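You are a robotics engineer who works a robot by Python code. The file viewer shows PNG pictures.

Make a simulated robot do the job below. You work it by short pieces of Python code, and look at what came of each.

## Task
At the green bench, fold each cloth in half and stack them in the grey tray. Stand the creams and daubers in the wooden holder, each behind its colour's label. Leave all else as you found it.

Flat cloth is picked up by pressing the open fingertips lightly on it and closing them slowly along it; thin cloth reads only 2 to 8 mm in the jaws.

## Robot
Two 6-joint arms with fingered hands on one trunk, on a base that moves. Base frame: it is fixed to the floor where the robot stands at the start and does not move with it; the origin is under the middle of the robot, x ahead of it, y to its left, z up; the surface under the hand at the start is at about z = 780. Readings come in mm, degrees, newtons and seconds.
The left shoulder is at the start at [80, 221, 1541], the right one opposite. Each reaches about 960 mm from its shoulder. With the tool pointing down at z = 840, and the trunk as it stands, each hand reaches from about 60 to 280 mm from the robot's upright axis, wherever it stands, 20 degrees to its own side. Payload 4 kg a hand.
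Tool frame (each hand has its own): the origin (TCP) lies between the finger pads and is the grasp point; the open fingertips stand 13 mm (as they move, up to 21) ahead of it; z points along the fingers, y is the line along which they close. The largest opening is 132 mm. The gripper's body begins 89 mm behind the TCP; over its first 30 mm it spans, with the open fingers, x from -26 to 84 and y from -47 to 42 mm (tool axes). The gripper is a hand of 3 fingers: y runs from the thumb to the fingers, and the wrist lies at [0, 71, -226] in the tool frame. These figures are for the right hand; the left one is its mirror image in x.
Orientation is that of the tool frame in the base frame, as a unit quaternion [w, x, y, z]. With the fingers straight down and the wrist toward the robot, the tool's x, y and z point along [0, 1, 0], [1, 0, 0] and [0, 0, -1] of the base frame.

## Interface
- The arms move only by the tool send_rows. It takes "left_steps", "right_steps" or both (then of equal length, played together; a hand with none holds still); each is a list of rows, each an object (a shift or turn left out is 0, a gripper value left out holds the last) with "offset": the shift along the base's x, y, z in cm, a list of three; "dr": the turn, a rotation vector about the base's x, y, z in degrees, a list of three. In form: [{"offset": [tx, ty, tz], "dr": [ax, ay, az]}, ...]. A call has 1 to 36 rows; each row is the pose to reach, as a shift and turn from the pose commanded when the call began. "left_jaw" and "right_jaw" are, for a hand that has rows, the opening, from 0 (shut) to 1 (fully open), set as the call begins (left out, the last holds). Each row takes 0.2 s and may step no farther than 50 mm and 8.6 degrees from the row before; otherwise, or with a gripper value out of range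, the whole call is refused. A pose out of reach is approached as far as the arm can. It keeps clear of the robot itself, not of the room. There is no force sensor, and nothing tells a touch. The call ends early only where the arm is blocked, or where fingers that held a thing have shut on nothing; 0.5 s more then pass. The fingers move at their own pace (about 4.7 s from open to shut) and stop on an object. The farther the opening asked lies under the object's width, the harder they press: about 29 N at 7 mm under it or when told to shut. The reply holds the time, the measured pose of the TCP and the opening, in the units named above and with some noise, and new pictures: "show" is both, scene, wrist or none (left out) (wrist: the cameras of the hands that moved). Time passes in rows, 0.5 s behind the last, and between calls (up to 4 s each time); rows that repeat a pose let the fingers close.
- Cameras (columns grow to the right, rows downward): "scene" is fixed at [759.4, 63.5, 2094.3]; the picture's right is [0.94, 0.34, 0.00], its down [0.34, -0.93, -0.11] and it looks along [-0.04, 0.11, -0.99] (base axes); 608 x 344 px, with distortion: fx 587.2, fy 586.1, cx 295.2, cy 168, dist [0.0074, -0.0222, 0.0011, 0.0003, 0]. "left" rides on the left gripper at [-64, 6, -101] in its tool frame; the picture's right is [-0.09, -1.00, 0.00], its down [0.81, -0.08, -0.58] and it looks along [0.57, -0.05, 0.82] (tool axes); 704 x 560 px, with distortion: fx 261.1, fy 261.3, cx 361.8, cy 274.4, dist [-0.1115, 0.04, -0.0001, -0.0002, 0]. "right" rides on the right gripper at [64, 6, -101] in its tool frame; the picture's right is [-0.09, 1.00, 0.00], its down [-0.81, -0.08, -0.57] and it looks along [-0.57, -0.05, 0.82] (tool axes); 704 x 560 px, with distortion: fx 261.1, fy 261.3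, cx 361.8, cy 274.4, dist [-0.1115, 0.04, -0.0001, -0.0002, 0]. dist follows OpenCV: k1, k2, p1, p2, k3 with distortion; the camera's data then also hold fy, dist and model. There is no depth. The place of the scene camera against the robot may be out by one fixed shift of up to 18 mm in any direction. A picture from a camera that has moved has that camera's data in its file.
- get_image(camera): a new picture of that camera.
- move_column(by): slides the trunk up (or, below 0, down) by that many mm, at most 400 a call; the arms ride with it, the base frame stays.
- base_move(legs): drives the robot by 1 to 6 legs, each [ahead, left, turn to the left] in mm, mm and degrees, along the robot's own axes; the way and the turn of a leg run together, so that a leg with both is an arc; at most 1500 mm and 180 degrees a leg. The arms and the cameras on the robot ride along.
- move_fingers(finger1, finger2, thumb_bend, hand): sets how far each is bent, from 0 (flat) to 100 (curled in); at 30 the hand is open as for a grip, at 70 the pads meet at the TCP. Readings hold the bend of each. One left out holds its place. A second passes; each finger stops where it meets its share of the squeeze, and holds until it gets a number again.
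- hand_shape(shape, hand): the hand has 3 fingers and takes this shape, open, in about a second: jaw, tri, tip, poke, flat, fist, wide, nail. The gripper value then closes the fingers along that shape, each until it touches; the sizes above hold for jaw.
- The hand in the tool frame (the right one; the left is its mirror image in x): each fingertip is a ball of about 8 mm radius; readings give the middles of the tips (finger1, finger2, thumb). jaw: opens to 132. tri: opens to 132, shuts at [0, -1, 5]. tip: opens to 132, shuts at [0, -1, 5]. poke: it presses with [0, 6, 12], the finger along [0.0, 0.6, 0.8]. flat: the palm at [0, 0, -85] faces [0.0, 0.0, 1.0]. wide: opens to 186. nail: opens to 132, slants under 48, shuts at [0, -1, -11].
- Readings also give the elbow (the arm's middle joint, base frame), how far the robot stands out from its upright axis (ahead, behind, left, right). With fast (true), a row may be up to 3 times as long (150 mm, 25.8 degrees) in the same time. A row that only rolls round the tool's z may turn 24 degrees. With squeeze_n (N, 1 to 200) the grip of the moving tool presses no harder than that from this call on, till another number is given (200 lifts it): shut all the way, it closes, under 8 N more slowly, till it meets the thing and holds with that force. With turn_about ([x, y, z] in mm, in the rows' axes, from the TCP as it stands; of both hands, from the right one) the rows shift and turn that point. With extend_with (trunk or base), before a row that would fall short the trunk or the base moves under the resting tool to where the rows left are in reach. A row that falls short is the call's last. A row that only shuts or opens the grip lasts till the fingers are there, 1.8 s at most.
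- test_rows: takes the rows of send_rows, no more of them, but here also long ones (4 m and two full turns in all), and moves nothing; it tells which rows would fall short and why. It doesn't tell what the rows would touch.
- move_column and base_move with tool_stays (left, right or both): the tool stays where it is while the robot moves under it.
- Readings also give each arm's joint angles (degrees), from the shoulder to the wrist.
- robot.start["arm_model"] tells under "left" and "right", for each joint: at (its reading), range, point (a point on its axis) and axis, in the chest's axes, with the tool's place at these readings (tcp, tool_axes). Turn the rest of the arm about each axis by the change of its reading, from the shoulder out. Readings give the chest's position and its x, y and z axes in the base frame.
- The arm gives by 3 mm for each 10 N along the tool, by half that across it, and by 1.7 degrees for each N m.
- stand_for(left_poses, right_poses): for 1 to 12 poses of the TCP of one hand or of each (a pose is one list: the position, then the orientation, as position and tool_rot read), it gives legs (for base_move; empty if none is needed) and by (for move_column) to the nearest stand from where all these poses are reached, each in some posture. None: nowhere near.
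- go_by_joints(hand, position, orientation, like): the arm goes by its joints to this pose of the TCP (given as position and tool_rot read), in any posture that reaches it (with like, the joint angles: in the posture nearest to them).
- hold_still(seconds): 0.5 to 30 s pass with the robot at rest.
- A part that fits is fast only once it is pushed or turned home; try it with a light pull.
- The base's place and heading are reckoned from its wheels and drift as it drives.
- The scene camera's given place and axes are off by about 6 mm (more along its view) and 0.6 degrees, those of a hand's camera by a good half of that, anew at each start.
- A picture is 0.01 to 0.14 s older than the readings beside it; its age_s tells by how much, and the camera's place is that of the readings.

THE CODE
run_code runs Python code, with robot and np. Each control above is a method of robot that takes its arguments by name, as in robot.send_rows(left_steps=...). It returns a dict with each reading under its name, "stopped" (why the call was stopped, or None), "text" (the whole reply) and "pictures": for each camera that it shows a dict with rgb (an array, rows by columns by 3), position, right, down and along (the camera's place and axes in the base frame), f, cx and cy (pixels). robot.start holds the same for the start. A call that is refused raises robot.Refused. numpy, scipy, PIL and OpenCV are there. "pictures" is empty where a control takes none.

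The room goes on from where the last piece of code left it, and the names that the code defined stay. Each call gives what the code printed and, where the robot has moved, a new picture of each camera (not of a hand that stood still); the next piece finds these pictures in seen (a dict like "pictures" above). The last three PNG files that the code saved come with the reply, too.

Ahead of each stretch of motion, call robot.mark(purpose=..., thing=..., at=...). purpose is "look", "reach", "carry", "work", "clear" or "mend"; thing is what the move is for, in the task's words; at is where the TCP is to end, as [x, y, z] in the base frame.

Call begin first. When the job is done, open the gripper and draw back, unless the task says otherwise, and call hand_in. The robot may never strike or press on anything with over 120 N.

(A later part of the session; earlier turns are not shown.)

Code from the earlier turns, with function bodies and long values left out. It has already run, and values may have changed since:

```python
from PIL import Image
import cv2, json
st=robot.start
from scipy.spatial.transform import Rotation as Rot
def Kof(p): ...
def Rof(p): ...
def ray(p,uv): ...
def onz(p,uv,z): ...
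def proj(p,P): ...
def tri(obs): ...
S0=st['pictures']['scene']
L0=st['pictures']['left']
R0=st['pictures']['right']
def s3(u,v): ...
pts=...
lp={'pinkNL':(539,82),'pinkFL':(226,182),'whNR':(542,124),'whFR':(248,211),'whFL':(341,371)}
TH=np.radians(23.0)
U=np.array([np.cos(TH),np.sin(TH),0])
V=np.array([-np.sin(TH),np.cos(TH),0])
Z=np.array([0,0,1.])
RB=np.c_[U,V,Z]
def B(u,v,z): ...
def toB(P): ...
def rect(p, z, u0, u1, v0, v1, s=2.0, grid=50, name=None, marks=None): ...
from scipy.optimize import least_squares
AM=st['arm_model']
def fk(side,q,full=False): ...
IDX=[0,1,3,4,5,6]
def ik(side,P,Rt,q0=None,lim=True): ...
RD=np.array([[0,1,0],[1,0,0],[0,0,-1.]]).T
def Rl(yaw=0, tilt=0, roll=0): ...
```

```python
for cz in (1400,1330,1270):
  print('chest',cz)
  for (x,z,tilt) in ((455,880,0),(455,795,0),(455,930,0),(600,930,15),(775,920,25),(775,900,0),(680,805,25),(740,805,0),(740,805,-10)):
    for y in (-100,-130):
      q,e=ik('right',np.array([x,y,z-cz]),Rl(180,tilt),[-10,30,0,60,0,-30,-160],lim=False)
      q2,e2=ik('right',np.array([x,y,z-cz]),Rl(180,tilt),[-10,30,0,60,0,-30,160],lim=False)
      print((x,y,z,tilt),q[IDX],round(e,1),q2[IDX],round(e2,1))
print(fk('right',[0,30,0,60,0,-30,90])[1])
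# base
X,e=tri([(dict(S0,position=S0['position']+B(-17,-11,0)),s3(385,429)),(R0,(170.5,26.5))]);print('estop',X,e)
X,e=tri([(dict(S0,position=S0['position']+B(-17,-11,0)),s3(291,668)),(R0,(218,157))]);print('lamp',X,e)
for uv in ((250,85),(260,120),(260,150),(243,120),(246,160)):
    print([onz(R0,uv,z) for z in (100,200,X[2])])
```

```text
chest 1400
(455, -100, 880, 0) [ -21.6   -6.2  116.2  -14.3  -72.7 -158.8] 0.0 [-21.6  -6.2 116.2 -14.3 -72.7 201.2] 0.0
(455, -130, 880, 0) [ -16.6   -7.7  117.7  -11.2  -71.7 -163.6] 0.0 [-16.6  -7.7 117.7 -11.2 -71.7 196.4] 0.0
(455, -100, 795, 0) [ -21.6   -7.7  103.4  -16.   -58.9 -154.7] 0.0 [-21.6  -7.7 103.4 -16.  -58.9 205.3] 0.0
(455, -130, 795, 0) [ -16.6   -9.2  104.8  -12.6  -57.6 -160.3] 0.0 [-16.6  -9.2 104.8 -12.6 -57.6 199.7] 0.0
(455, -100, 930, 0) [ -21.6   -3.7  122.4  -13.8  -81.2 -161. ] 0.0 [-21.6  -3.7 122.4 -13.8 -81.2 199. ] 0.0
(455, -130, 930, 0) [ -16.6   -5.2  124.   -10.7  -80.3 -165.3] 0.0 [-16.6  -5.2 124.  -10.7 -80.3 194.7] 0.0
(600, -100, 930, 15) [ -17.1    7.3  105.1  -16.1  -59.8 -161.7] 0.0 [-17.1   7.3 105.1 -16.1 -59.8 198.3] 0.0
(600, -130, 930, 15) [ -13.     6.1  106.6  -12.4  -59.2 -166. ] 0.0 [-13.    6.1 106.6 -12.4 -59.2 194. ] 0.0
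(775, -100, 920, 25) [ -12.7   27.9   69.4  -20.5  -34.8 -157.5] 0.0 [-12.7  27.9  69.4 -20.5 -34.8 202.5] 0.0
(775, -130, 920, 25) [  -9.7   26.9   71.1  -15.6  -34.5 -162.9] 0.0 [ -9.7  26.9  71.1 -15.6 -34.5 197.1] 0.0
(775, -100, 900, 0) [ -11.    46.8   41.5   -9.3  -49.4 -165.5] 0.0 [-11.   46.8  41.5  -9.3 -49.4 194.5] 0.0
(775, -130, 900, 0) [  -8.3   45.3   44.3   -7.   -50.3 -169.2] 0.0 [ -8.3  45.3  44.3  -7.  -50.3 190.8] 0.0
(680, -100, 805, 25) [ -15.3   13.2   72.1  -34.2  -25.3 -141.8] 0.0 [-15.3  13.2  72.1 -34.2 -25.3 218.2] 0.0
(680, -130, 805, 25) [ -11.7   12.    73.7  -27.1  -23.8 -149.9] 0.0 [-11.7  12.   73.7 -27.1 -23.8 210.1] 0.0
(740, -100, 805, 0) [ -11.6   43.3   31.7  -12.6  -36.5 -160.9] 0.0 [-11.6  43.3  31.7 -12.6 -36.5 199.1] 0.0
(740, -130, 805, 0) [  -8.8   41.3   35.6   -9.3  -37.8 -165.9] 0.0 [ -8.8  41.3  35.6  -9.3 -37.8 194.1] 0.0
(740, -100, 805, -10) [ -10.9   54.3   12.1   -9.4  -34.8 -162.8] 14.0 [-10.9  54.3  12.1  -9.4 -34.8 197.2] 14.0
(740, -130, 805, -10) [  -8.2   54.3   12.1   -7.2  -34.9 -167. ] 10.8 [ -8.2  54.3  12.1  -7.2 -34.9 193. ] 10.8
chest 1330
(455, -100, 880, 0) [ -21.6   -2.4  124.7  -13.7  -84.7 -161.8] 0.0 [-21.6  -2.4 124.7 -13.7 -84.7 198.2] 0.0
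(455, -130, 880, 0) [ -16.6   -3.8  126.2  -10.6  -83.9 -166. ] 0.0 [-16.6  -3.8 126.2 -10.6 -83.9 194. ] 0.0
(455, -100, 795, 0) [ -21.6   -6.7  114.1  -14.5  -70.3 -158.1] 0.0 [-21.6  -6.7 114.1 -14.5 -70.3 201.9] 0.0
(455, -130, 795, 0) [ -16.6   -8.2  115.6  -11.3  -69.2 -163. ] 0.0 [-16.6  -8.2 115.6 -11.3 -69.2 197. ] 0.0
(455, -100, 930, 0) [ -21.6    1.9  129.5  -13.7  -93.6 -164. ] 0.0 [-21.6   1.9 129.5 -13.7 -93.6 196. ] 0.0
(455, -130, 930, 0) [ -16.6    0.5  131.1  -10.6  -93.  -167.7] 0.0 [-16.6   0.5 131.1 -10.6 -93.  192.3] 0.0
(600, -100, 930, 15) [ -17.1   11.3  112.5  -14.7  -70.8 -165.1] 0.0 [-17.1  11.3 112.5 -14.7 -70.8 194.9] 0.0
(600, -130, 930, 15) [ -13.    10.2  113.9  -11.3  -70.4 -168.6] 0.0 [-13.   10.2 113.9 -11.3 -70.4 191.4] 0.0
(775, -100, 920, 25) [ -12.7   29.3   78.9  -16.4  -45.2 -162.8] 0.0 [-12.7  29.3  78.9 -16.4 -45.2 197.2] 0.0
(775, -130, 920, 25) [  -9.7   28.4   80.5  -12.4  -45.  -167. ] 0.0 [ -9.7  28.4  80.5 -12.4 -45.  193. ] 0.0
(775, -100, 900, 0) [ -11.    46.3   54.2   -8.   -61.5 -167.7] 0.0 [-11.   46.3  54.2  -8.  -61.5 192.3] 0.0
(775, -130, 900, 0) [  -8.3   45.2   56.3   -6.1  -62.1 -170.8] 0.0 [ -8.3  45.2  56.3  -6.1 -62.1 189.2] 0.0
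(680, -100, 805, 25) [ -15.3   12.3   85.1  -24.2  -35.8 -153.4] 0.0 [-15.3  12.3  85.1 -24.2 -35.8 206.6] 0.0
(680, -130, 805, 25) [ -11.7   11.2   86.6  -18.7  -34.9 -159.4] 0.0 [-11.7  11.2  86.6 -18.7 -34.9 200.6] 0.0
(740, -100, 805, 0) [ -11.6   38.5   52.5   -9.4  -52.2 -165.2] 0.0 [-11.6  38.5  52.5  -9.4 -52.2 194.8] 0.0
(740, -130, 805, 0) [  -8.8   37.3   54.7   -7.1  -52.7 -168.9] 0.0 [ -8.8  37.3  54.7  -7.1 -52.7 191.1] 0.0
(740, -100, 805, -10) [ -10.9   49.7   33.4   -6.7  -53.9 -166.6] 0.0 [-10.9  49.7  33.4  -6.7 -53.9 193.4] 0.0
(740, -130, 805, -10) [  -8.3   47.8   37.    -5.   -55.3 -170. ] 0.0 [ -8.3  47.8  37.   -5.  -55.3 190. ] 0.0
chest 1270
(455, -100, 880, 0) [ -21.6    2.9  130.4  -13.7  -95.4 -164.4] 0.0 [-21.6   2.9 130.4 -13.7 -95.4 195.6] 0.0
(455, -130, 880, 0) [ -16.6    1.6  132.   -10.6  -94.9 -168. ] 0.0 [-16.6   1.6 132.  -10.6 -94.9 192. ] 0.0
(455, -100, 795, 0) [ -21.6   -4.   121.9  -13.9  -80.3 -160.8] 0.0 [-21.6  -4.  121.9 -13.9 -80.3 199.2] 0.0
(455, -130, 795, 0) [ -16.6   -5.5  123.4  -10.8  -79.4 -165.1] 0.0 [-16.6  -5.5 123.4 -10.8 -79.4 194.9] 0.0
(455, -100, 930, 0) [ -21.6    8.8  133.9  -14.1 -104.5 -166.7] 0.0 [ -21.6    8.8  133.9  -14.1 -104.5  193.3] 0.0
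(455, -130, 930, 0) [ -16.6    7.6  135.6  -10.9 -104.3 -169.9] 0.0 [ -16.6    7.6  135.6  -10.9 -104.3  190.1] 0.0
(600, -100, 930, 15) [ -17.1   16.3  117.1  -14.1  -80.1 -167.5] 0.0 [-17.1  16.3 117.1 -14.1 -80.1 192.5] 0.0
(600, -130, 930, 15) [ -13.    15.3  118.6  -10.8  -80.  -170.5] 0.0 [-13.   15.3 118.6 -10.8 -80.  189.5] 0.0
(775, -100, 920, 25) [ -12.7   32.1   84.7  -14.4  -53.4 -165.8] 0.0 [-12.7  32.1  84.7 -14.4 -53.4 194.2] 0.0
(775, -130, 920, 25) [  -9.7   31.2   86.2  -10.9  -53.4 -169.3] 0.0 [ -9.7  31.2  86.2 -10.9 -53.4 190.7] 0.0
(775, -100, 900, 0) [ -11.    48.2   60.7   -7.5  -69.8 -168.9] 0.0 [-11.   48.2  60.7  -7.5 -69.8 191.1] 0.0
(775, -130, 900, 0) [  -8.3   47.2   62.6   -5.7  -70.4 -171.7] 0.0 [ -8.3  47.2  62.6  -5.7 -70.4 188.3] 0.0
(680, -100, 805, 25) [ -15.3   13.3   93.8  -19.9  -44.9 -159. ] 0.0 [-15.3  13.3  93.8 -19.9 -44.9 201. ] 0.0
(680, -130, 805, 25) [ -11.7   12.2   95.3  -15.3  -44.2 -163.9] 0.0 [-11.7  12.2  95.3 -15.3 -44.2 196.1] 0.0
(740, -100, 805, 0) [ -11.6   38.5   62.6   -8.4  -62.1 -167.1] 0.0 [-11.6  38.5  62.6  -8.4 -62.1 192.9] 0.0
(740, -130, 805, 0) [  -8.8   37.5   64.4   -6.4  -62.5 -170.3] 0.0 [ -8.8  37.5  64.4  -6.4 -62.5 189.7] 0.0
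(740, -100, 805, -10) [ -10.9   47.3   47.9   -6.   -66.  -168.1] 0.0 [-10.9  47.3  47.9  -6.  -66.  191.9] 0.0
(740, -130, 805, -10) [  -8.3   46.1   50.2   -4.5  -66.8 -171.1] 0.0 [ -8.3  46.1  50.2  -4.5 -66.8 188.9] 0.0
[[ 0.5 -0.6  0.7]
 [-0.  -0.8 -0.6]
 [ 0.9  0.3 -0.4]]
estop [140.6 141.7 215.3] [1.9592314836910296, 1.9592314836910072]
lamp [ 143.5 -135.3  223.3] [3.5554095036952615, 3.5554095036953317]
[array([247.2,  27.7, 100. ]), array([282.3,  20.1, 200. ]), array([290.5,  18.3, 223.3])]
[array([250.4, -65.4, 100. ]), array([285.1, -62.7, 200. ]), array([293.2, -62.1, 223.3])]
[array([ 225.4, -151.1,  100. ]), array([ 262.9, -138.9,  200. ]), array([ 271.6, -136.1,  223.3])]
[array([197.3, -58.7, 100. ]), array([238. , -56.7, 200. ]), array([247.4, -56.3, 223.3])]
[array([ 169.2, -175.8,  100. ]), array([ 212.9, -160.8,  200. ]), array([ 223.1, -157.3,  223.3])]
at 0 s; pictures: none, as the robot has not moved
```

```python
from scipy.spatial.transform import Slerp
from scipy.interpolate import PchipInterpolator
last=dict(st);cmd={}
def q2R(q): return Rot.from_quat([q[1],q[2],q[3],q[0]]).as_matrix()
def R2q(R):
    q=Rot.from_matrix(R).as_quat();return [q[3],q[0],q[1],q[2]]
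def meas(s,r=None):
    r=r or last;return np.array(r[s+'_position'],float),q2R(r[s+'_tool_rot'])
def sync(sides=('left','right')):
    for s in sides: cmd[s]=meas(s)
def RT(yaw=180,tilt=0,roll=0): return RB@Rl(yaw,tilt,roll)
def upd(r):
    for k,v in r.items():
        if k!='pictures': last[k]=v
    return r
def rep(sides=('left','right')):
    x,y,h=last['robot x, y, heading']
    print('t',last['time'],'stopped',last['stopped'],'base',toB([x,y,0])[:2],h,'chest z',last['chest position'][2])
    for s in sides:
        P,R=meas(s)
        print(' ',s,toB(P),'err',toB(P-cmd[s][0]),'rot err',toB(np.degrees(Rot.from_matrix(R@cmd[s][1].T).as_rotvec())),'w',last[s+'_width'],'bend',last[s+'_bend'],'q',np.array(last[s+'_joint angles'])[IDX])
def leg_to(u,v,head=23.0):
    x,y,h=last['robot x, y, heading'];d=B(u,v,0)[:2]-np.array([x,y]);h_=np.radians(h)
    d=np.array([[np.cos(h_),np.sin(h_)],[-np.sin(h_),np.cos(h_)]])@d
    t=np.radians(head-h)
    M=np.eye(2) if abs(t)<1e-5 else np.array([[np.sin(t)/t,-(1-np.cos(t))/t],[(1-np.cos(t))/t,np.sin(t)/t]])
    a=np.linalg.solve(M,d);return [float(a[0]),float(a[1]),float(head-h)]
def rows_of(s,poses):
    P0,R0_=cmd[s]
    return [{'offset':[float(a) for a in (P-P0)/10],'dr':[float(a) for a in np.degrees(Rot.from_matrix(R@R0_.T).as_rotvec())]} for P,R in poses]
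def chk(s,poses,chest=None,base=None,verbose=True):
    c=np.array(last['chest position'],float) ;A=np.array(last['chest axes'],float)
    if base is not None: c=np.r_[B(base[0],base[1],0)[:2],c[2]];A=RB.T
    if chest: c[2]=chest
    q=np.array(last[s+'_joint angles']);Q=[];pp,rp=cmd[s];ms=0;ma=0;me=0
    for P,R in poses:
        q,e=ik(s,A@(P-c),A@R,q);Q.append(q[IDX]);me=max(me,e)
        ms=max(ms,np.linalg.norm(P-pp));ma=max(ma,np.degrees(Rot.from_matrix(R@rp.T).magnitude()));pp,rp=P,R
    Q=np.array(Q)
    if verbose: print(s,'n',len(poses),'maxstep',round(ms,1),round(ma,1),'ikerr',round(me,1),'qmin',Q.min(0),'qmax',Q.max(0),'end',Q[-1])
    return me,Q
def send(left=None,right=None,lj=None,rj=None,show='none',**kw):
    a=dict(kw);a['show']=show
    if left is not None: a['left_steps']=rows_of('left',left)
    if right is not None: a['right_steps']=rows_of('right',right)
    if lj is not None: a['left_jaw']=float(lj)
    if rj is not None: a['right_jaw']=float(rj)
    r=upd(robot.send_rows(**a))
    if left is not None: cmd['left']=left[-1]
    if right is not None: cmd['right']=right[-1]
    if r['stopped']: print('STOPPED',r['stopped']);print(r['text'])
    return r
sync()
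lg=leg_to(180,2);print(lg)
robot.mark(purpose='reach',thing='pink cloth',at=[float(a) for a in B(643,2,860)])
r=upd(robot.base_move(legs=[lg]));print(r['text']);sync();rep()
```

```text
[174.30204574057706, 35.090080950115414, 23.0]
time: 2.3
left_position: [500.8, 658.7, 899.0]
left_tool_rot: [0.0, 0.553, 0.833, -0.002]
left_width: 131.9
left_shape: jaw
left_bend: [30.0, 30.0, 30.0]
left_fingertips: [[-12.5, 73.2, 5.6], [11.8, 73.4, 5.7], [0.3, -74.9, 3.6]]
left_joint angles: [19.9, 34.1, 0.0, 41.1, -13.6, -112.9, -20.8]
left_elbow: [326.0, 466.0, 1252.0]
right_position: [715.9, 186.7, 899.9]
right_tool_rot: [0.003, 0.555, 0.832, 0.0]
right_width: 131.9
right_shape: jaw
right_bend: [30.0, 30.0, 30.0]
right_fingertips: [[12.1, 73.5, 5.2], [-11.9, 73.8, 5.0], [0.4, -75.6, 3.9]]
right_joint angles: [-11.9, 32.2, 0.0, 44.5, 8.2, -115.4, 12.9]
right_elbow: [509.0, 27.0, 1244.0]
trunk travel left (down, up): [-794.0, 46.0]
robot x, y, heading: [159.8, 67.7, 22.6]
stands out: [690.0, 290.0, 460.0, 300.0]
chest position: [164.8, 73.1, 1541.1]
chest axes: [[0.9227, 0.3855, -0.0046], [-0.3855, 0.9227, -0.0015], [0.0037, 0.0032, 1.0]]
t 2.3 stopped None base [173.5  -0.1] 22.6 chest z 1541.1
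  left [718.4 410.7 899. ] err [0. 0. 0.] rot err [0. 0. 0.] w 131.9 bend [30.0, 30.0, 30.0] q [  19.9   34.1   41.1  -13.6 -112.9  -20.8]
  right [ 731.9 -107.9  899.9] err [0. 0. 0.] rot err [0. 0. 0.] w 131.9 bend [30.0, 30.0, 30.0] q [ -11.9   32.2   44.5    8.2 -115.4   12.9]
at 2 s; pictures: scene, right, left
```

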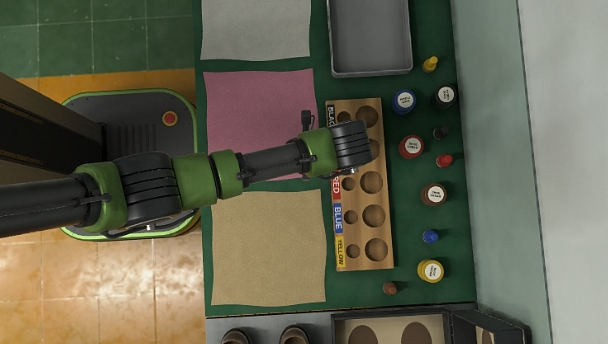

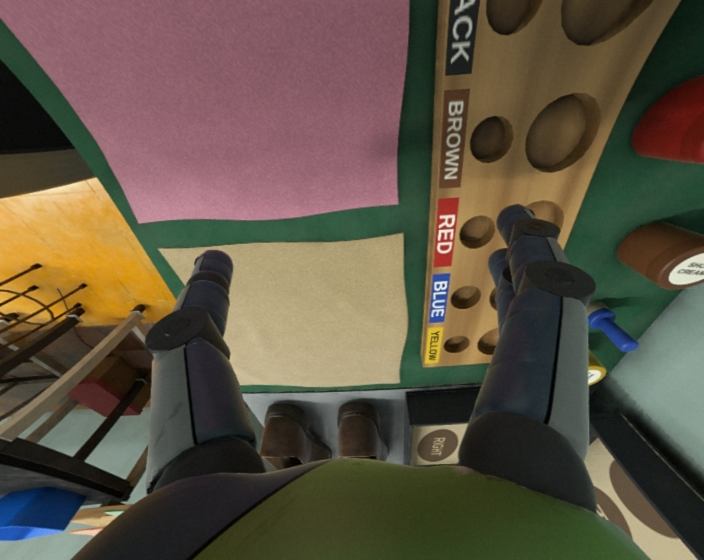

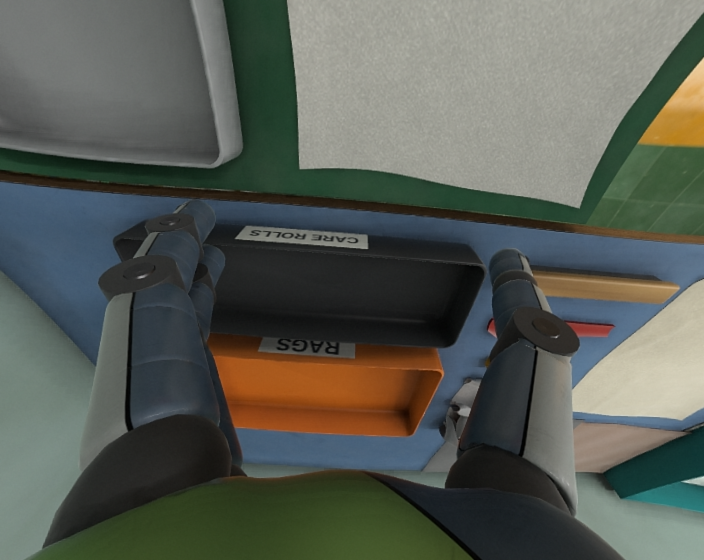

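```python
S1,L1,R1=seen['scene'],seen['left'],seen['right']
print(S1['position'],S0['position'])
rect(R1,780,450,1150,-450,100,1.6,name='a.png')
rect(L1,780,450,1100,200,550,1.6,name='b.png')
def sm(t): return t*t*(3-2*t)
def path(keys,n,ease=True):
    # keys: list of (t,u,v,z,yaw,tilt[,roll]); returns n poses
    K=np.array([list(k)+[0]*(7-len(k)) for k in keys],float)
    f=PchipInterpolator(K[:,0],K[:,1:]);t=np.arange(1,n+1)/n
    if ease: t=0.5*t+0.5*sm(t)
    return [(B(*a[:3]),RT(*a[3:])) for a in f(K[0,0]+t*(K[-1,0]-K[0,0]))]
pl=toB(cmd['left'][0]);pr=toB(cmd['right'][0])
PL=path([(0,*pl,-.4,0),(.5,665,290,900,-95,0),(.8,645,170,885,-160,0),(1,642,103,865,-180,0)],27)
PR=path([(0,*pr,-.4,0),(.5,665,-150,900,95,0),(.8,645,-125,885,160,0),(1,642,-97,865,180,0)],27)
for s,p in (('left',PL),('right',PR)):
    e,Q=chk(s,p);print(Q[::3])
print(robot.test_rows(left_steps=rows_of('left',PL),right_steps=rows_of('right',PR))['text'])
```

```text
[ 759.4   63.4 2094.3] [ 759.4   63.5 2094.3]
left n 27 maxstep 19.7 11.1 ikerr 0.0 qmin [ -20.3   -7.1   41.5  -40.  -112.3 -151.5] qmax [ 19.2  33.7  94.7 -15.6 -47.3 -23.8] end [ -20.3   -5.7   89.7  -18.   -47.3 -151.5]
[[  19.2   33.7   41.5  -15.6 -112.   -23.8]
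 [  16.4   27.8   51.5  -23.3 -112.   -37.2]
 [  12.2   20.5   62.9  -31.6 -108.4  -54.1]
 [   6.9   12.6   74.2  -37.8 -100.3  -72.1]
 [   1.     4.8   84.1  -40.   -88.5  -90. ]
 [  -5.2   -2.3   91.7  -37.2  -73.  -110.1]
 [ -10.8   -6.6   94.7  -28.9  -58.7 -131.4]
 [ -15.2   -7.1   93.7  -22.3  -52.1 -144. ]
 [ -18.6   -6.3   91.3  -18.7  -48.5 -150.3]]
right n 27 maxstep 7.0 11.1 ikerr 15.0 qmin [ -21.5   -5.5   42.1  -40.  -115.  -150.8] qmax [-12.   33.1  92.2   6.  -47.4   9. ] end [ -21.5   -5.1   89.1  -18.4  -47.4 -150.8]
[[ -12.    33.1   42.4    6.  -115.     9. ]
 [ -12.8   31.5   43.5   -4.  -115.    -6.2]
 [ -14.3   23.6   56.7  -17.3 -115.   -27.7]
 [ -16.8   16.4   68.9  -30.2 -112.2  -51.2]
 [ -19.1    9.    78.9  -38.2 -100.   -74.2]
 [ -20.7    1.5   87.4  -39.5  -81.9  -97.9]
 [ -20.7   -3.8   91.8  -32.9  -63.4 -122.3]
 [ -20.4   -5.4   92.   -25.1  -53.9 -138.8]
 [ -20.9   -5.4   90.3  -19.9  -49.1 -148.2]]
right hand would fall short: row 1, 2, 3, 4, 5, 6, 7, 8, 9, 10, 11, 12, 27 (row 1: joint 5 at its end (1 is at the shoulder); short by 3.0 mm and 1.0 degrees; another posture of the arm reaches the last pose; with extend_with the robot looks for a place from which the rows are in reach)
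left fingertips at the last pose, as now bent (base frame): [[476.0, 325.0, 863.0], [485.0, 303.0, 863.0], [618.0, 372.0, 863.0]]
right fingertips at the last pose, as now bent (base frame): [[564.0, 119.0, 862.0], [554.0, 141.0, 862.0], [696.0, 189.0, 863.0]]
at 2 s; pictures: scene, a.png, b.png
```

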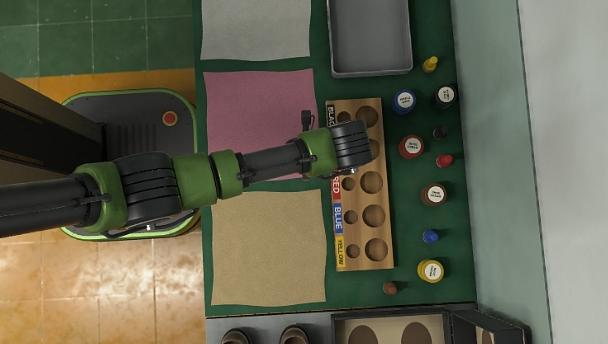

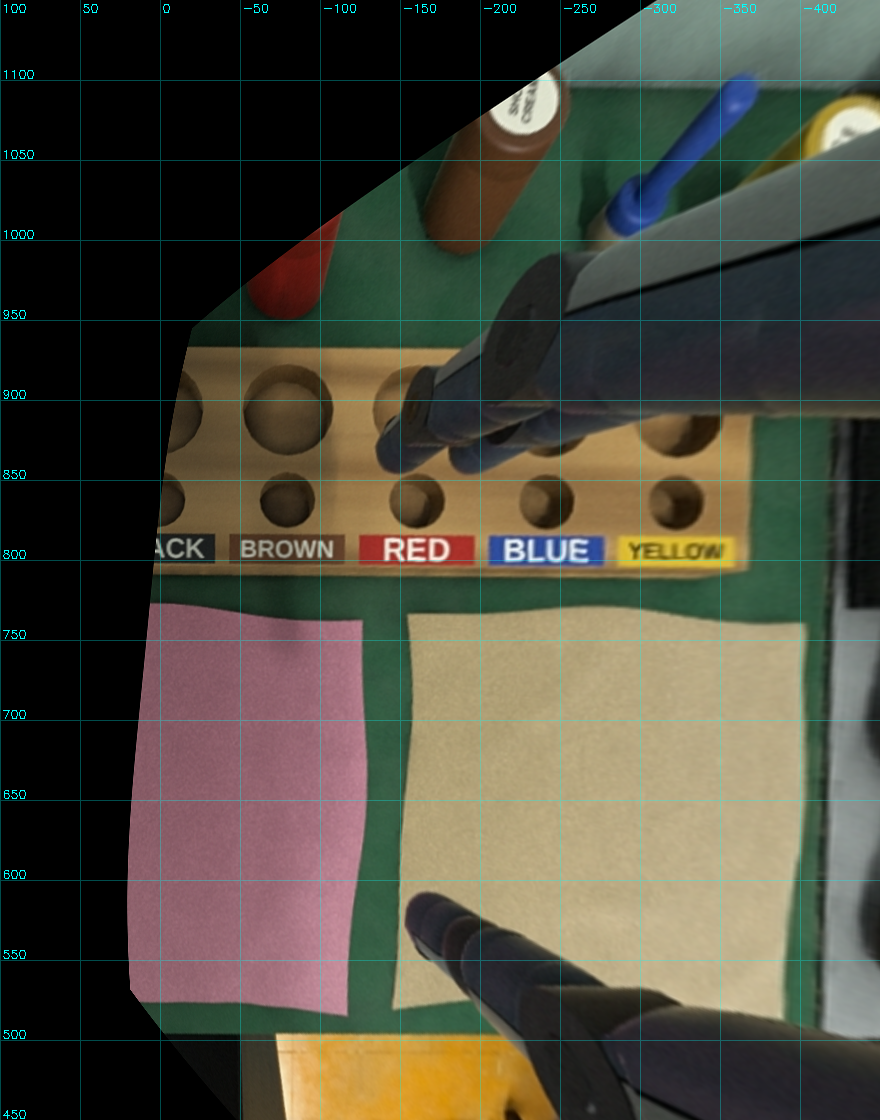

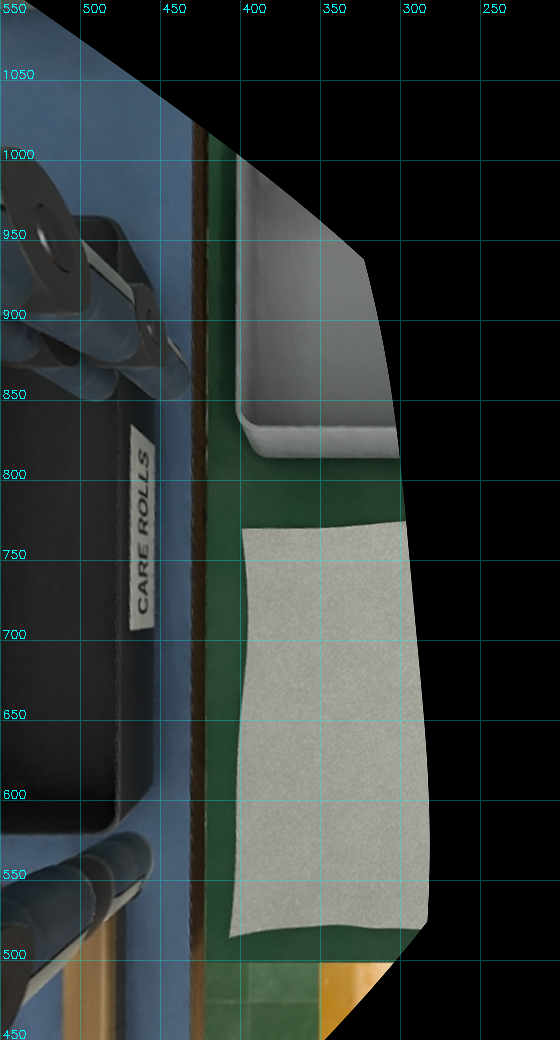

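```python
def mk(sep,yaw=180,z=865,roll=0):
    PL=path([(0,*pl,-.4,0),(.2,680,375,890,-25,0),(.55,655,270,885,-105,0),(.82,645,165,875,-162,0),(1,642,2+sep/2,z,-yaw,0,-roll)],30)
    PR=path([(0,*pr,-.4,0),(.2,675,-125,885,15,0),(.55,650,-150,885,100,0),(.82,645,-128,875,162,0),(1,642,2-sep/2,z,yaw,0,roll)],30)
    return PL,PR
for sep,yaw,roll in ((200,180,0),(210,180,0),(220,180,0),(200,185,0),(200,180,5)):
    PL,PR=mk(sep,yaw,roll=roll)
    if sep==200 and yaw==180 and roll==0: chk('left',PL);chk('right',PR)
    t=robot.test_rows(left_steps=rows_of('left',PL),right_steps=rows_of('right',PR))
    print(sep,yaw,roll,t['text'].split('\n')[0:2])
print(t.keys())
```

```text
left n 30 maxstep 16.2 10.4 ikerr 0.0 qmin [ -20.5   -6.9   41.3  -40.1 -113.5 -151.3] qmax [ 19.5  33.7  92.7 -14.6 -47.4 -22.1] end [ -20.5   -5.6   89.7  -18.1  -47.4 -151.3]
right n 30 maxstep 9.6 11.8 ikerr 22.0 qmin [ -21.3   -5.4   43.7  -40.  -115.  -151. ] qmax [-11.8  32.2  90.7   8.1 -47.4  12.3] end [ -21.3   -5.1   89.2  -18.2  -47.4 -151. ]
200 180 0 ['right hand would fall short: row 2, 3, 4, 5, 6, 7, 8, 9, 10, 11, 12, 13, 14, 15, 30 (row 2: joint 5 at its end (1 is at the shoulder); short by 9.0 mm and 1.0 degrees; another posture of the arm reaches the last pose; with extend_with the robot looks for a place from which the rows are in reach)', 'left fingertips at the last pose, as now bent (base frame): [[476.0, 324.0, 863.0], [486.0, 302.0, 863.0], [618.0, 371.0, 863.0]]']
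210 180 0 ['right hand would fall short: row 2, 3, 4, 5, 6, 7, 8, 9, 10, 11, 12, 13, 14, 15, 30 (row 2: joint 5 at its end (1 is at the shoulder); short by 9.0 mm and 1.0 degrees; another posture of the arm reaches the last pose; with extend_with the robot looks for a place from which the rows are in reach)', 'left fingertips at the last pose, as now bent (base frame): [[475.0, 329.0, 863.0], [484.0, 307.0, 863.0], [616.0, 376.0, 863.0]]']
220 180 0 ['right hand would fall short: row 2, 3, 4, 5, 6, 7, 8, 9, 10, 11, 12, 13, 14, 15, 30 (row 2: joint 5 at its end (1 is at the shoulder); short by 9.0 mm and 1.0 degrees; another posture of the arm reaches the last pose; with extend_with the robot looks for a place from which the rows are in reach)', 'left fingertips at the last pose, as now bent (base frame): [[473.0, 334.0, 863.0], [482.0, 312.0, 863.0], [614.0, 381.0, 863.0]]']
200 185 0 ['left hand would fall short: row 28, 29, 30 (row 28: joint 5 at its end (1 is at the shoulder); short by 6.0 mm and 230.0 degrees; another posture of the arm reaches the last pose; with extend_with the robot looks for a place from which the rows are in reach)', 'right hand would fall short: row 2, 3, 4, 5, 6, 7, 8, 9, 10, 11, 12, 13, 14, 15, 28, 29, 30 (row 2: joint 5 at its end (1 is at the shoulder); short by 9.0 mm and 1.0 degrees; another posture of the arm reaches the last pose; with extend_with the robot looks for a place from which the rows are in reach)']
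200 180 5 ['right hand would fall short: row 2, 3, 4, 5, 6, 7, 8, 9, 10, 11, 12, 13, 14, 15, 30 (row 2: joint 5 at its end (1 is at the shoulder); short by 9.0 mm and 1.0 degrees; another posture of the arm reaches the last pose; with extend_with the robot looks for a place from which the rows are in reach)', 'left fingertips at the last pose, as now bent (base frame): [[477.0, 324.0, 862.0], [486.0, 302.0, 864.0], [618.0, 371.0, 863.0]]']
dict_keys(['stopped', 'text', 'right hand would fall short', 'left fingertips at the last pose, as now bent (base frame)', 'right fingertips at the last pose, as now bent (base frame)', 'pictures'])
at 2 s; pictures: scene
```

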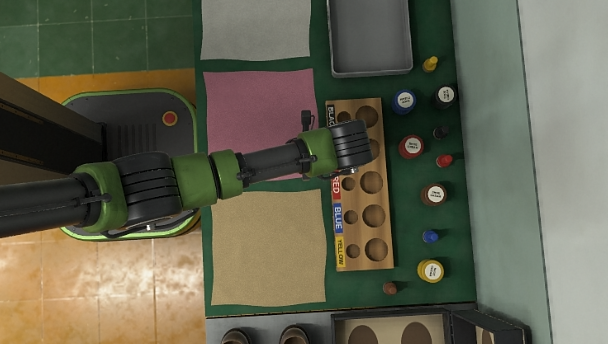

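```python
def mk(sep,yaw=180,z=865,roll=0,n=30):
    PL=path([(0,*pl,-.4,0),(.2,700,375,892,-25,5),(.55,665,270,885,-105,5),(.82,647,165,875,-162,1),(1,642,2+sep/2,z,-yaw,0,-roll)],n)
    PR=path([(0,*pr,-.4,0),(.2,715,-125,892,22,8),(.55,670,-150,885,103,6),(.82,647,-128,875,162,1),(1,642,2-sep/2,z,yaw,0,roll)],n)
    return PL,PR
for sep,yaw,roll in ((200,180,0),(220,180,0),(240,180,0),(200,175,0),(200,170,0)):
    PL,PR=mk(sep,yaw,roll=roll)
    if sep==200 and yaw==180 and roll==0: chk('left',PL);chk('right',PR)
    t=robot.test_rows(left_steps=rows_of('left',PL),right_steps=rows_of('right',PR))
    print(sep,yaw,roll,t['text'].split('\n')[0:2])
```

```text
left n 30 maxstep 16.4 10.4 ikerr 0.0 qmin [ -20.5   -7.1   41.6  -40.7 -112.  -151.3] qmax [ 19.5  33.6  92.8 -14.3 -47.4 -22.1] end [ -20.5   -5.6   89.7  -18.1  -47.4 -151.3]
right n 30 maxstep 6.8 10.7 ikerr 0.0 qmin [ -21.3   -5.6   44.3  -42.3 -115.  -151. ] qmax [-11.9  32.1  90.8   7.4 -47.4  11.4] end [ -21.3   -5.1   89.2  -18.2  -47.4 -151. ]
200 180 0 ['right hand would fall short: row 30 (row 30: joint 5 at its end (1 is at the shoulder); short by 3.0 mm and 228.0 degrees; another posture of the arm reaches the last pose; with extend_with the robot looks for a place from which the rows are in reach)', 'left fingertips at the last pose, as now bent (base frame): [[476.0, 324.0, 863.0], [486.0, 302.0, 863.0], [618.0, 371.0, 863.0]]']
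220 180 0 ['right hand would fall short: row 30 (row 30: joint 5 at its end (1 is at the shoulder); short by 2.0 mm and 227.0 degrees; another posture of the arm reaches the last pose; with extend_with the robot looks for a place from which the rows are in reach)', 'left fingertips at the last pose, as now bent (base frame): [[473.0, 334.0, 863.0], [482.0, 312.0, 863.0], [614.0, 381.0, 863.0]]']
240 180 0 ['right hand would fall short: row 30 (row 30: joint 5 at its end (1 is at the shoulder); short by 1.0 mm and 227.0 degrees; another posture of the arm reaches the last pose; with extend_with the robot looks for a place from which the rows are in reach)', 'left fingertips at the last pose, as now bent (base frame): [[469.0, 343.0, 863.0], [478.0, 321.0, 863.0], [611.0, 390.0, 863.0]]']
200 175 0 ['every row is in reach', 'left fingertips at the last pose, as now bent (base frame): [[478.0, 318.0, 863.0], [489.0, 297.0, 863.0], [615.0, 377.0, 863.0]]']
200 170 0 ['every row is in reach', 'left fingertips at the last pose, as now bent (base frame): [[481.0, 312.0, 863.0], [494.0, 292.0, 863.0], [612.0, 383.0, 863.0]]']
at 2 s; pictures: scene
```

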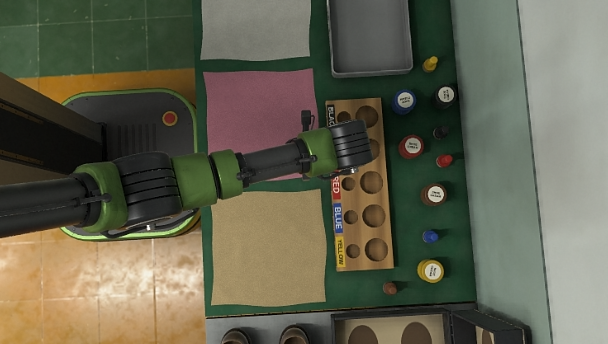

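```python
def dense(keys,N=400):
    K=np.array([list(k)+[0]*(7-len(k)) for k in keys],float)
    f=PchipInterpolator(K[:,0],K[:,1:]);return f(np.linspace(K[0,0],K[-1,0],N+1))
def plan(*keysets,vmax=35,wmax=8.0,ramp=2.0,nmin=1):
    # times one or two key lists together; vmax mm a row, wmax degrees a row
    D=[dense(k) for k in keysets];cost=np.zeros(400)
    for d in D:
        Rs=Rot.from_matrix(np.array([RT(*a[3:]) for a in d]))
        da=np.degrees((Rs[1:]*Rs[:-1].inv()).magnitude());dp=np.linalg.norm(np.diff(d[:,:3],axis=0),axis=1)
        cost=np.maximum(cost,np.maximum(da/wmax,dp/vmax))
    s=np.r_[0,np.cumsum(cost+1e-9)];T=s[-1]
    n=max(int(np.ceil(T+ramp)),nmin,1)
    k=np.arange(n)+.5;w=np.minimum(1,np.minimum(k,n-k)/max(ramp,1e-3));w=np.cumsum(w)/w.sum()*T
    idx=np.interp(w,s,np.arange(401));out=[]
    for d in D:
        a=np.array([np.interp(idx,np.arange(401),d[:,j]) for j in range(6)]).T
        out.append([(B(*x[:3]),RT(*x[3:])) for x in a])
    return out if len(out)>1 else out[0]
def test(left=None,right=None):
    a={}
    if left is not None: a['left_steps']=rows_of('left',left)
    if right is not None: a['right_steps']=rows_of('right',right)
    t=robot.test_rows(**a)['text'];ok='every row is in reach' in t
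    if not ok: print(t)
    return ok
PL,PR=plan([(0,*pl,-.4,0),(.2,700,375,892,-25,5),(.55,665,270,885,-105,5),(.82,647,165,875,-160,1),(1,642,100,865,-176,0)],
           [(0,*pr,-.4,0),(.2,715,-125,892,22,8),(.55,670,-150,885,103,6),(.82,647,-128,875,160,1),(1,642,-100,865,176,0)])
chk('left',PL);chk('right',PR)
if test(PL,PR):
    robot.mark(purpose='reach',thing='pink cloth',at=[float(a) for a in PR[-1][0]])
    send(PL,PR,lj=52/132,rj=52/132);rep()
    r=upd(robot.move_column(by=-200,tool_stays='both'));print(r['text']);rep()
```

```text
left n 25 maxstep 27.0 7.9 ikerr 0.0 qmin [ -21.5   -6.9   41.9  -40.7 -111.9 -144.9] qmax [ 19.5  33.4  92.6 -14.4 -49.1 -22.3] end [ -21.5   -5.2   89.3  -21.9  -49.1 -144.9]
right n 25 maxstep 12.7 7.9 ikerr 0.0 qmin [ -21.8   -5.3   44.6  -42.4 -115.  -145.4] qmax [-11.9  31.9  90.5   7.2 -48.9  11.2] end [ -21.8   -4.9   89.   -21.5  -48.9 -145.4]
t 8.7 stopped None base [173.5  -0.2] 22.6 chest z 1541.1
  left [639.   99.  867.3] err [-3.  -1.   2.3] rot err [-0.1  0.3  0.2] w 51.4 bend [54.0, 54.0, 55.0] q [ -21.7   -5.5   90.1  -21.5  -49.8 -145. ]
  right [ 640.  -101.5  866.6] err [-2.  -1.5  1.6] rot err [-0.1  0.2 -0. ] w 51.4 bend [54.0, 54.0, 54.0] q [ -21.8   -5.2   89.6  -21.4  -49.4 -145.6]
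time: 12.1
left_position: [550.0, 341.0, 867.7]
left_tool_rot: [0.003, 0.853, -0.522, -0.001]
left_width: 51.4
left_shape: jaw
left_bend: [54.0, 54.0, 55.0]
left_fingertips: [[-11.9, 34.5, 5.0], [12.1, 34.1, 4.8], [-0.2, -35.2, 4.0]]
left_joint angles: [-21.6, -2.9, 0.0, 121.1, -16.4, -81.7, -156.9]
left_elbow: [167.0, 303.0, 966.0]
right_position: [628.3, 156.3, 867.0]
right_tool_rot: [0.002, 0.814, -0.581, 0.0]
right_width: 51.4
right_shape: jaw
right_bend: [54.0, 54.0, 54.0]
right_fingertips: [[11.7, 34.3, 4.9], [-11.9, 33.9, 5.4], [0.3, -35.1, 4.1]]
right_joint angles: [-21.9, -2.8, 0.0, 120.8, -16.4, -81.4, -157.3]
right_elbow: [332.0, -91.0, 966.0]
trunk travel left (down, up): [-594.0, 246.0]
robot x, y, heading: [159.8, 67.6, 22.6]
stands out: [540.0, 290.0, 310.0, 310.0]
chest position: [161.3, 69.1, 1342.7]
chest axes: [[0.9228, 0.3854, -0.0017], [-0.3854, 0.9228, 0.0], [0.0016, 0.0007, 1.0]]
t 12.1 stopped None base [173.5  -0.2] 22.6 chest z 1342.7
  left [639.5  99.  867.7] err [-2.5 -1.   2.7] rot err [-0.1  0.3  0.1] w 51.4 bend [54.0, 54.0, 55.0] q [ -21.6   -2.9  121.1  -16.4  -81.7 -156.9]
  right [ 639.4 -101.6  867. ] err [-2.6 -1.6  2. ] rot err [-0.1  0.2 -0. ] w 51.4 bend [54.0, 54.0, 54.0] q [ -21.9   -2.8  120.8  -16.4  -81.4 -157.3]
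at 12 s; pictures: scene, right, left
```

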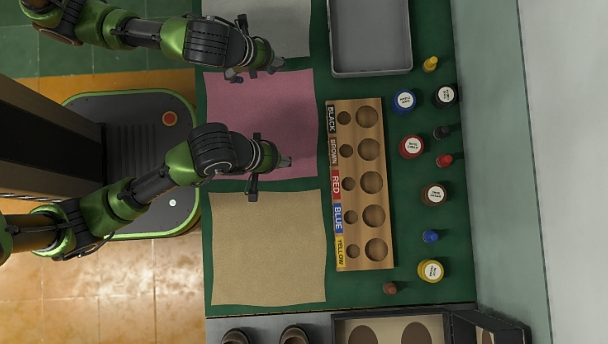

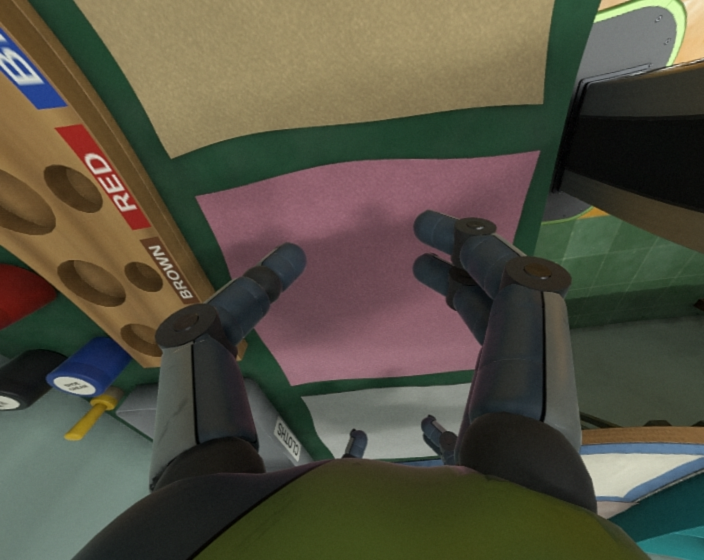

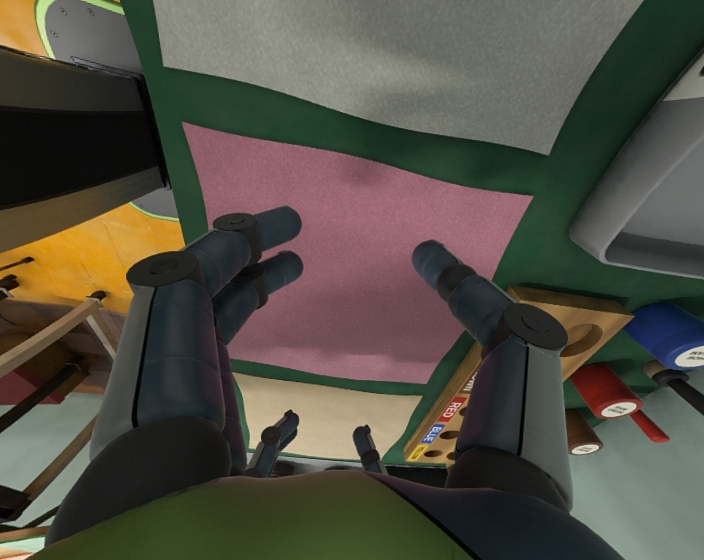

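```python
S2,L2,R2=seen['scene'],seen['left'],seen['right']
def crop(p,c,r=20,s=8):
    x,y=int(round(c[0])),int(round(c[1]));im=cv2.copyMakeBorder(p['rgb'],r,r,r,r,cv2.BORDER_CONSTANT)[y:y+2*r+1,x:x+2*r+1]
    o=cv2.resize(im,None,fx=s,fy=s,interpolation=cv2.INTER_CUBIC)
    cx=int((c[0]-x+r+.5)*s);cy=int((c[1]-y+r+.5)*s);cv2.drawMarker(o,(cx,cy),(0,255,255),cv2.MARKER_CROSS,12,1);return o
def corner(p,c,w=4):
    g=cv2.cvtColor(p['rgb'],cv2.COLOR_RGB2LAB)[...,0].astype(np.float32)
    return cv2.cornerSubPix(g,np.array([[c]],np.float32),(w,w),(-1,-1),(3,50,.01))[0,0]
C={'pFR':((196,196),(427,383)),'pFL':((291,385),(533,196)),'tFL':((171,157),(421,395)),'wFR':((302,397),(549,155)),'tNL':((543,104),(234,374))}
tiles=[]
for k,(a,b) in C.items():
    a=corner(R2,a,3);b=corner(L2,b,3);X,e=tri([(R2,a),(L2,b)]);print(k,a,b,toB(X),e,toB(onz(R2,a,781)),toB(onz(L2,b,781)))
    tiles.append(np.vstack([crop(R2,a,12),crop(L2,b,12)]))
Image.fromarray(np.hstack(tiles)).save('c.png')
a=rect(R2,781,480,820,-200,200,2.0);b=rect(L2,781,480,820,-200,200,2.0)
Image.fromarray(np.hstack([b,a])).save('a.png')
```

```text
pFR [194.5 195.9] [425.9 383.5] [ 762.3 -127.   779.1] [1.3276426377687687, 1.3276426377690629] [ 762.6 -127.3  781. ] [ 759.4 -123.   781. ]
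pFL [290.7 385.6] [533.3 195.7] [769.3 124.9 778.5] [1.7410632920385585, 1.741063292038996] [769.6 122.7 781. ] [765.4 125.6 781. ]
tFL [170.7 158.5] [422.3 395.4] [ 766.1 -155.3  779.5] [1.002506674150049, 1.0025066741498123] [ 766.3 -155.3  781. ] [ 763.8 -151.9  781. ]
wFR [300.3 396.3] [547.9 155.1] [765.7 154.1 777.4] [1.8860064800602865, 1.8860064800601422] [765.5 149.9 781. ] [760.9 154.3 781. ]
tNL [542.5 103.5] [231.2 371.8] [ 512.4 -146.5  778.8] [1.868609323136902, 1.868609323137119] [ 516.  -146.9  781. ] [ 511.6 -144.5  781. ]
at 12 s; pictures: c.png, a.png
```

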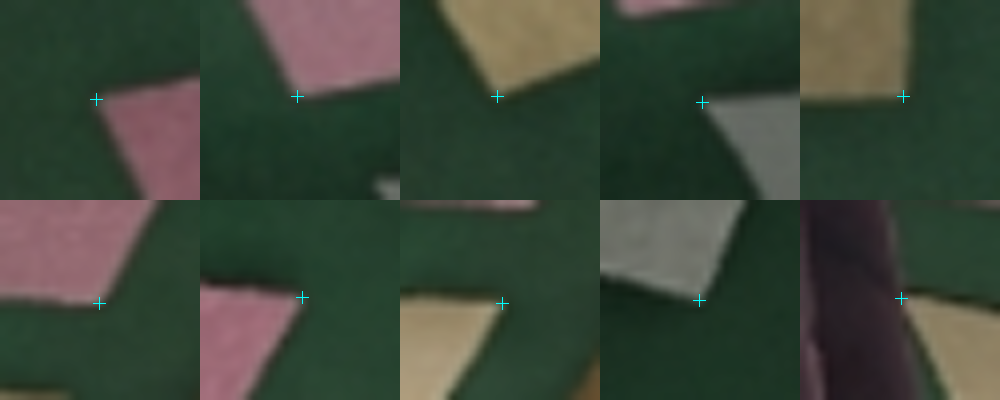

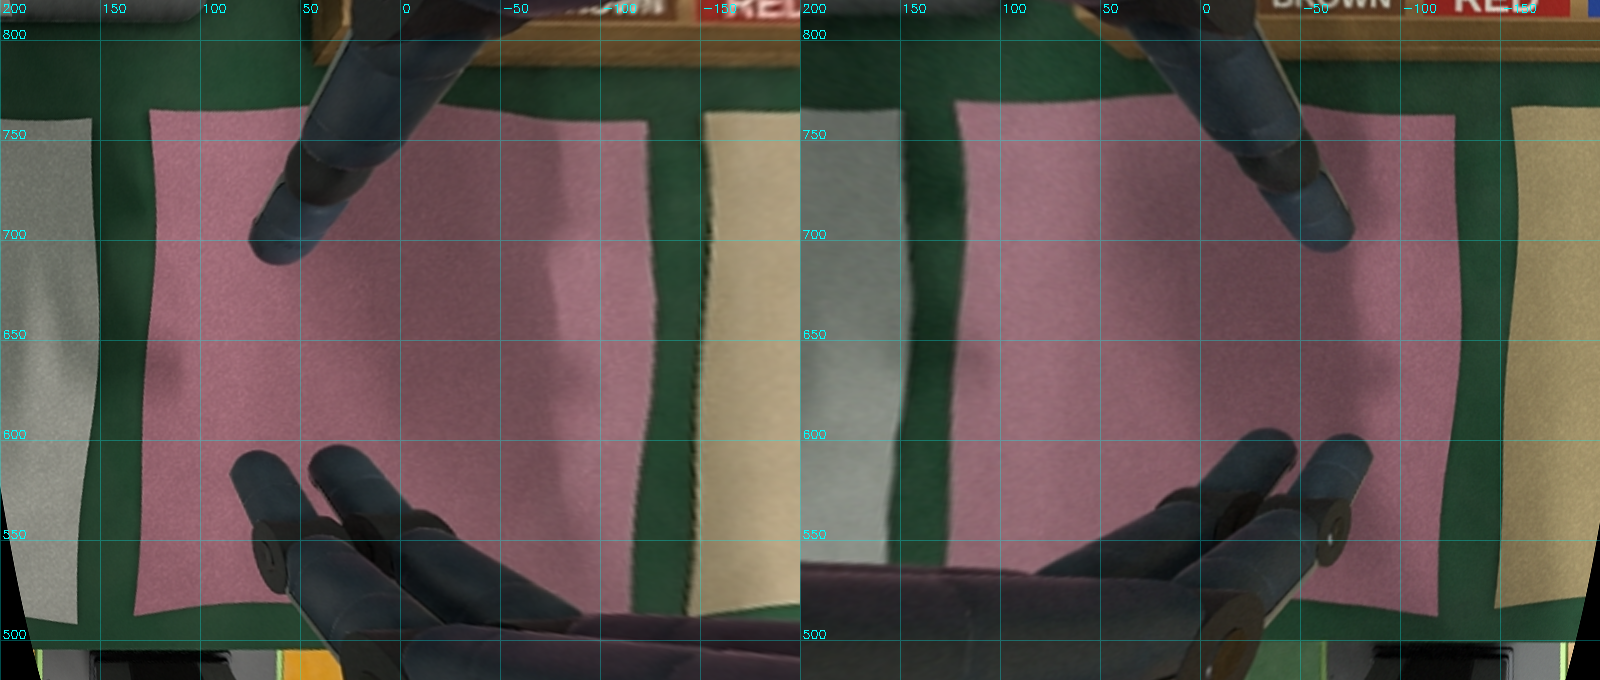

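```python
sync()
def cur(s,yaw=None):
    P,R=cmd[s];M=RB.T@R@RD.T   # = Rx(roll) Ry(-tilt) Rz(yaw)
    a=Rot.from_matrix(M).as_euler('XYZ',degrees=True);y=a[2]
    ref=(180 if s=='right' else -180) if yaw is None else yaw
    y=y+360*np.round((ref-y)/360)
    return (*toB(P),y,-a[1],a[0])
print(cur('left'),cur('right'))
PL,PR=plan([(0,*cur('left')),(.8,640,98,803,-180,0,0),(1,640,98,798,-180,0,0)],[(0,*cur('right')),(.8,640,-101,803,180,0,0),(1,640,-101,798,180,0,0)],vmax=22,ramp=1.5)
for z in (795,793,792):
    PL.append((B(640,98,z),RT(-180)));PR.append((B(640,-101,z),RT(180)))
if test(PL,PR):
    robot.mark(purpose='reach',thing='pink cloth',at=[float(a) for a in PR[-1][0]])
    r=send(PL,PR);rep();print(last['left_fingertips'],last['right_fingertips'])
```

```text
(np.float64(639.5169842136845), np.float64(98.99003435818159), np.float64(867.7), np.float64(-175.9294240161908), np.float64(-0.3463332380168936), np.float64(-0.10654855401433923)) (np.float64(639.4244748070417), np.float64(-101.62145943519425), np.float64(867.0), np.float64(175.96480838226907), np.float64(-0.19543196706658156), np.float64(-0.1196783951183277))
t 14.0 stopped None base [173.5  -0.2] 22.6 chest z 1343.0
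  left [639.8  97.8 795.1] err [-0.2 -0.2  3.1] rot err [ 0.  -0.3 -0.2] w 51.8 bend [54.0, 54.0, 55.0] q [ -21.1   -6.3  111.7  -14.7  -67.7 -157.8]
  right [ 639.7 -100.7  796.6] err [-0.3  0.3  4.6] rot err [ 0.2  0.1 -0.2] w 52.1 bend [54.0, 54.0, 54.0] q [ -20.9   -5.8  111.6  -13.9  -68.3 -158.5]
[[-11.9, 34.5, 5.0], [12.1, 34.1, 4.8], [-0.2, -35.2, 4.0]] [[11.7, 34.3, 4.9], [-11.9, 33.9, 5.4], [0.3, -35.1, 4.1]]
at 14 s; pictures: scene, right, left
```

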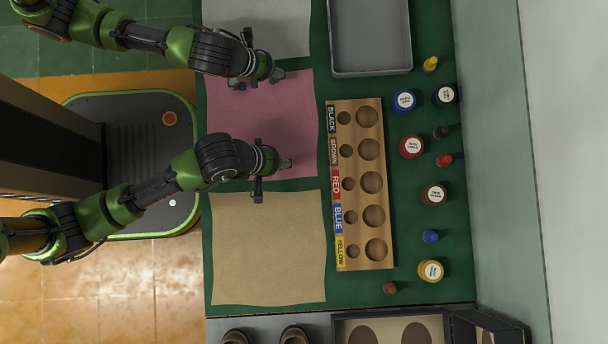

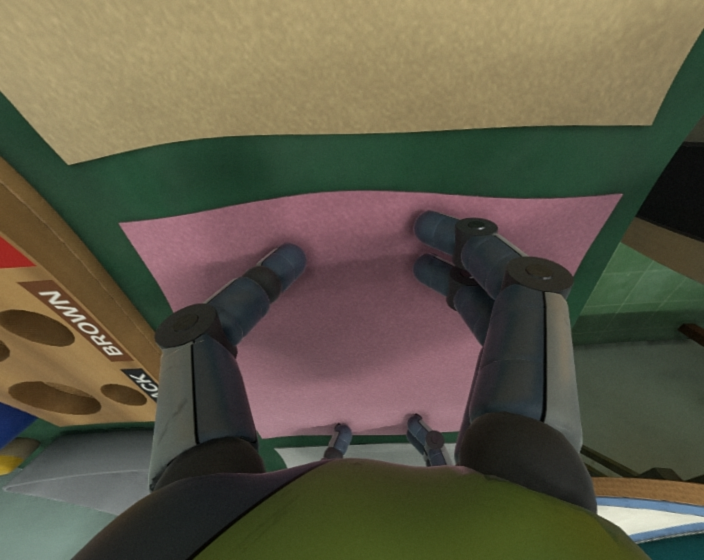

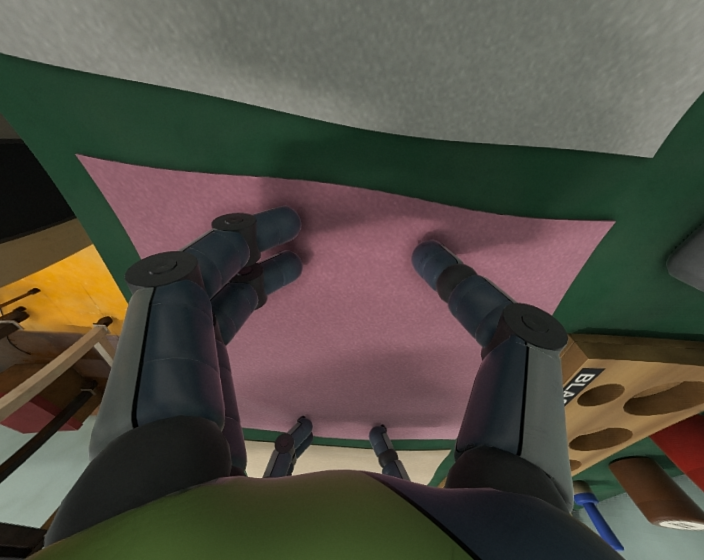

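```python
PL=[(B(640,98,792.5),RT(-180))]*2;PR=[(B(640,-101,793.5),RT(180))]*2
robot.mark(purpose='work',thing='pink cloth',at=[float(a) for a in PR[-1][0]])
r=send(PL,PR,lj=0,rj=0);rep();print(last['left_fingertips'],last['right_fingertips'])
```

```text
t 15.0 stopped None base [173.5  -0.2] 22.6 chest z 1342.7
  left [639.   97.7 795.3] err [-1.  -0.3  2.8] rot err [-0.  -0.2 -0.2] w 38.1 bend [56.0, 56.0, 61.0] q [ -21.1   -6.3  111.8  -14.6  -67.9 -157.8]
  right [ 640.7 -100.4  797. ] err [0.7 0.6 3.5] rot err [0.3 0.  0. ] w 42.3 bend [54.0, 57.0, 59.0] q [ -20.9   -5.7  111.6  -13.9  -68.2 -158.5]
[[-12.0, 32.1, 5.2], [12.4, 30.1, 4.8], [0.0, -25.0, 4.3]] [[11.7, 34.3, 4.9], [-12.0, 30.2, 6.6], [-0.1, -28.5, 4.5]]
at 15 s; pictures: scene, right, left
```

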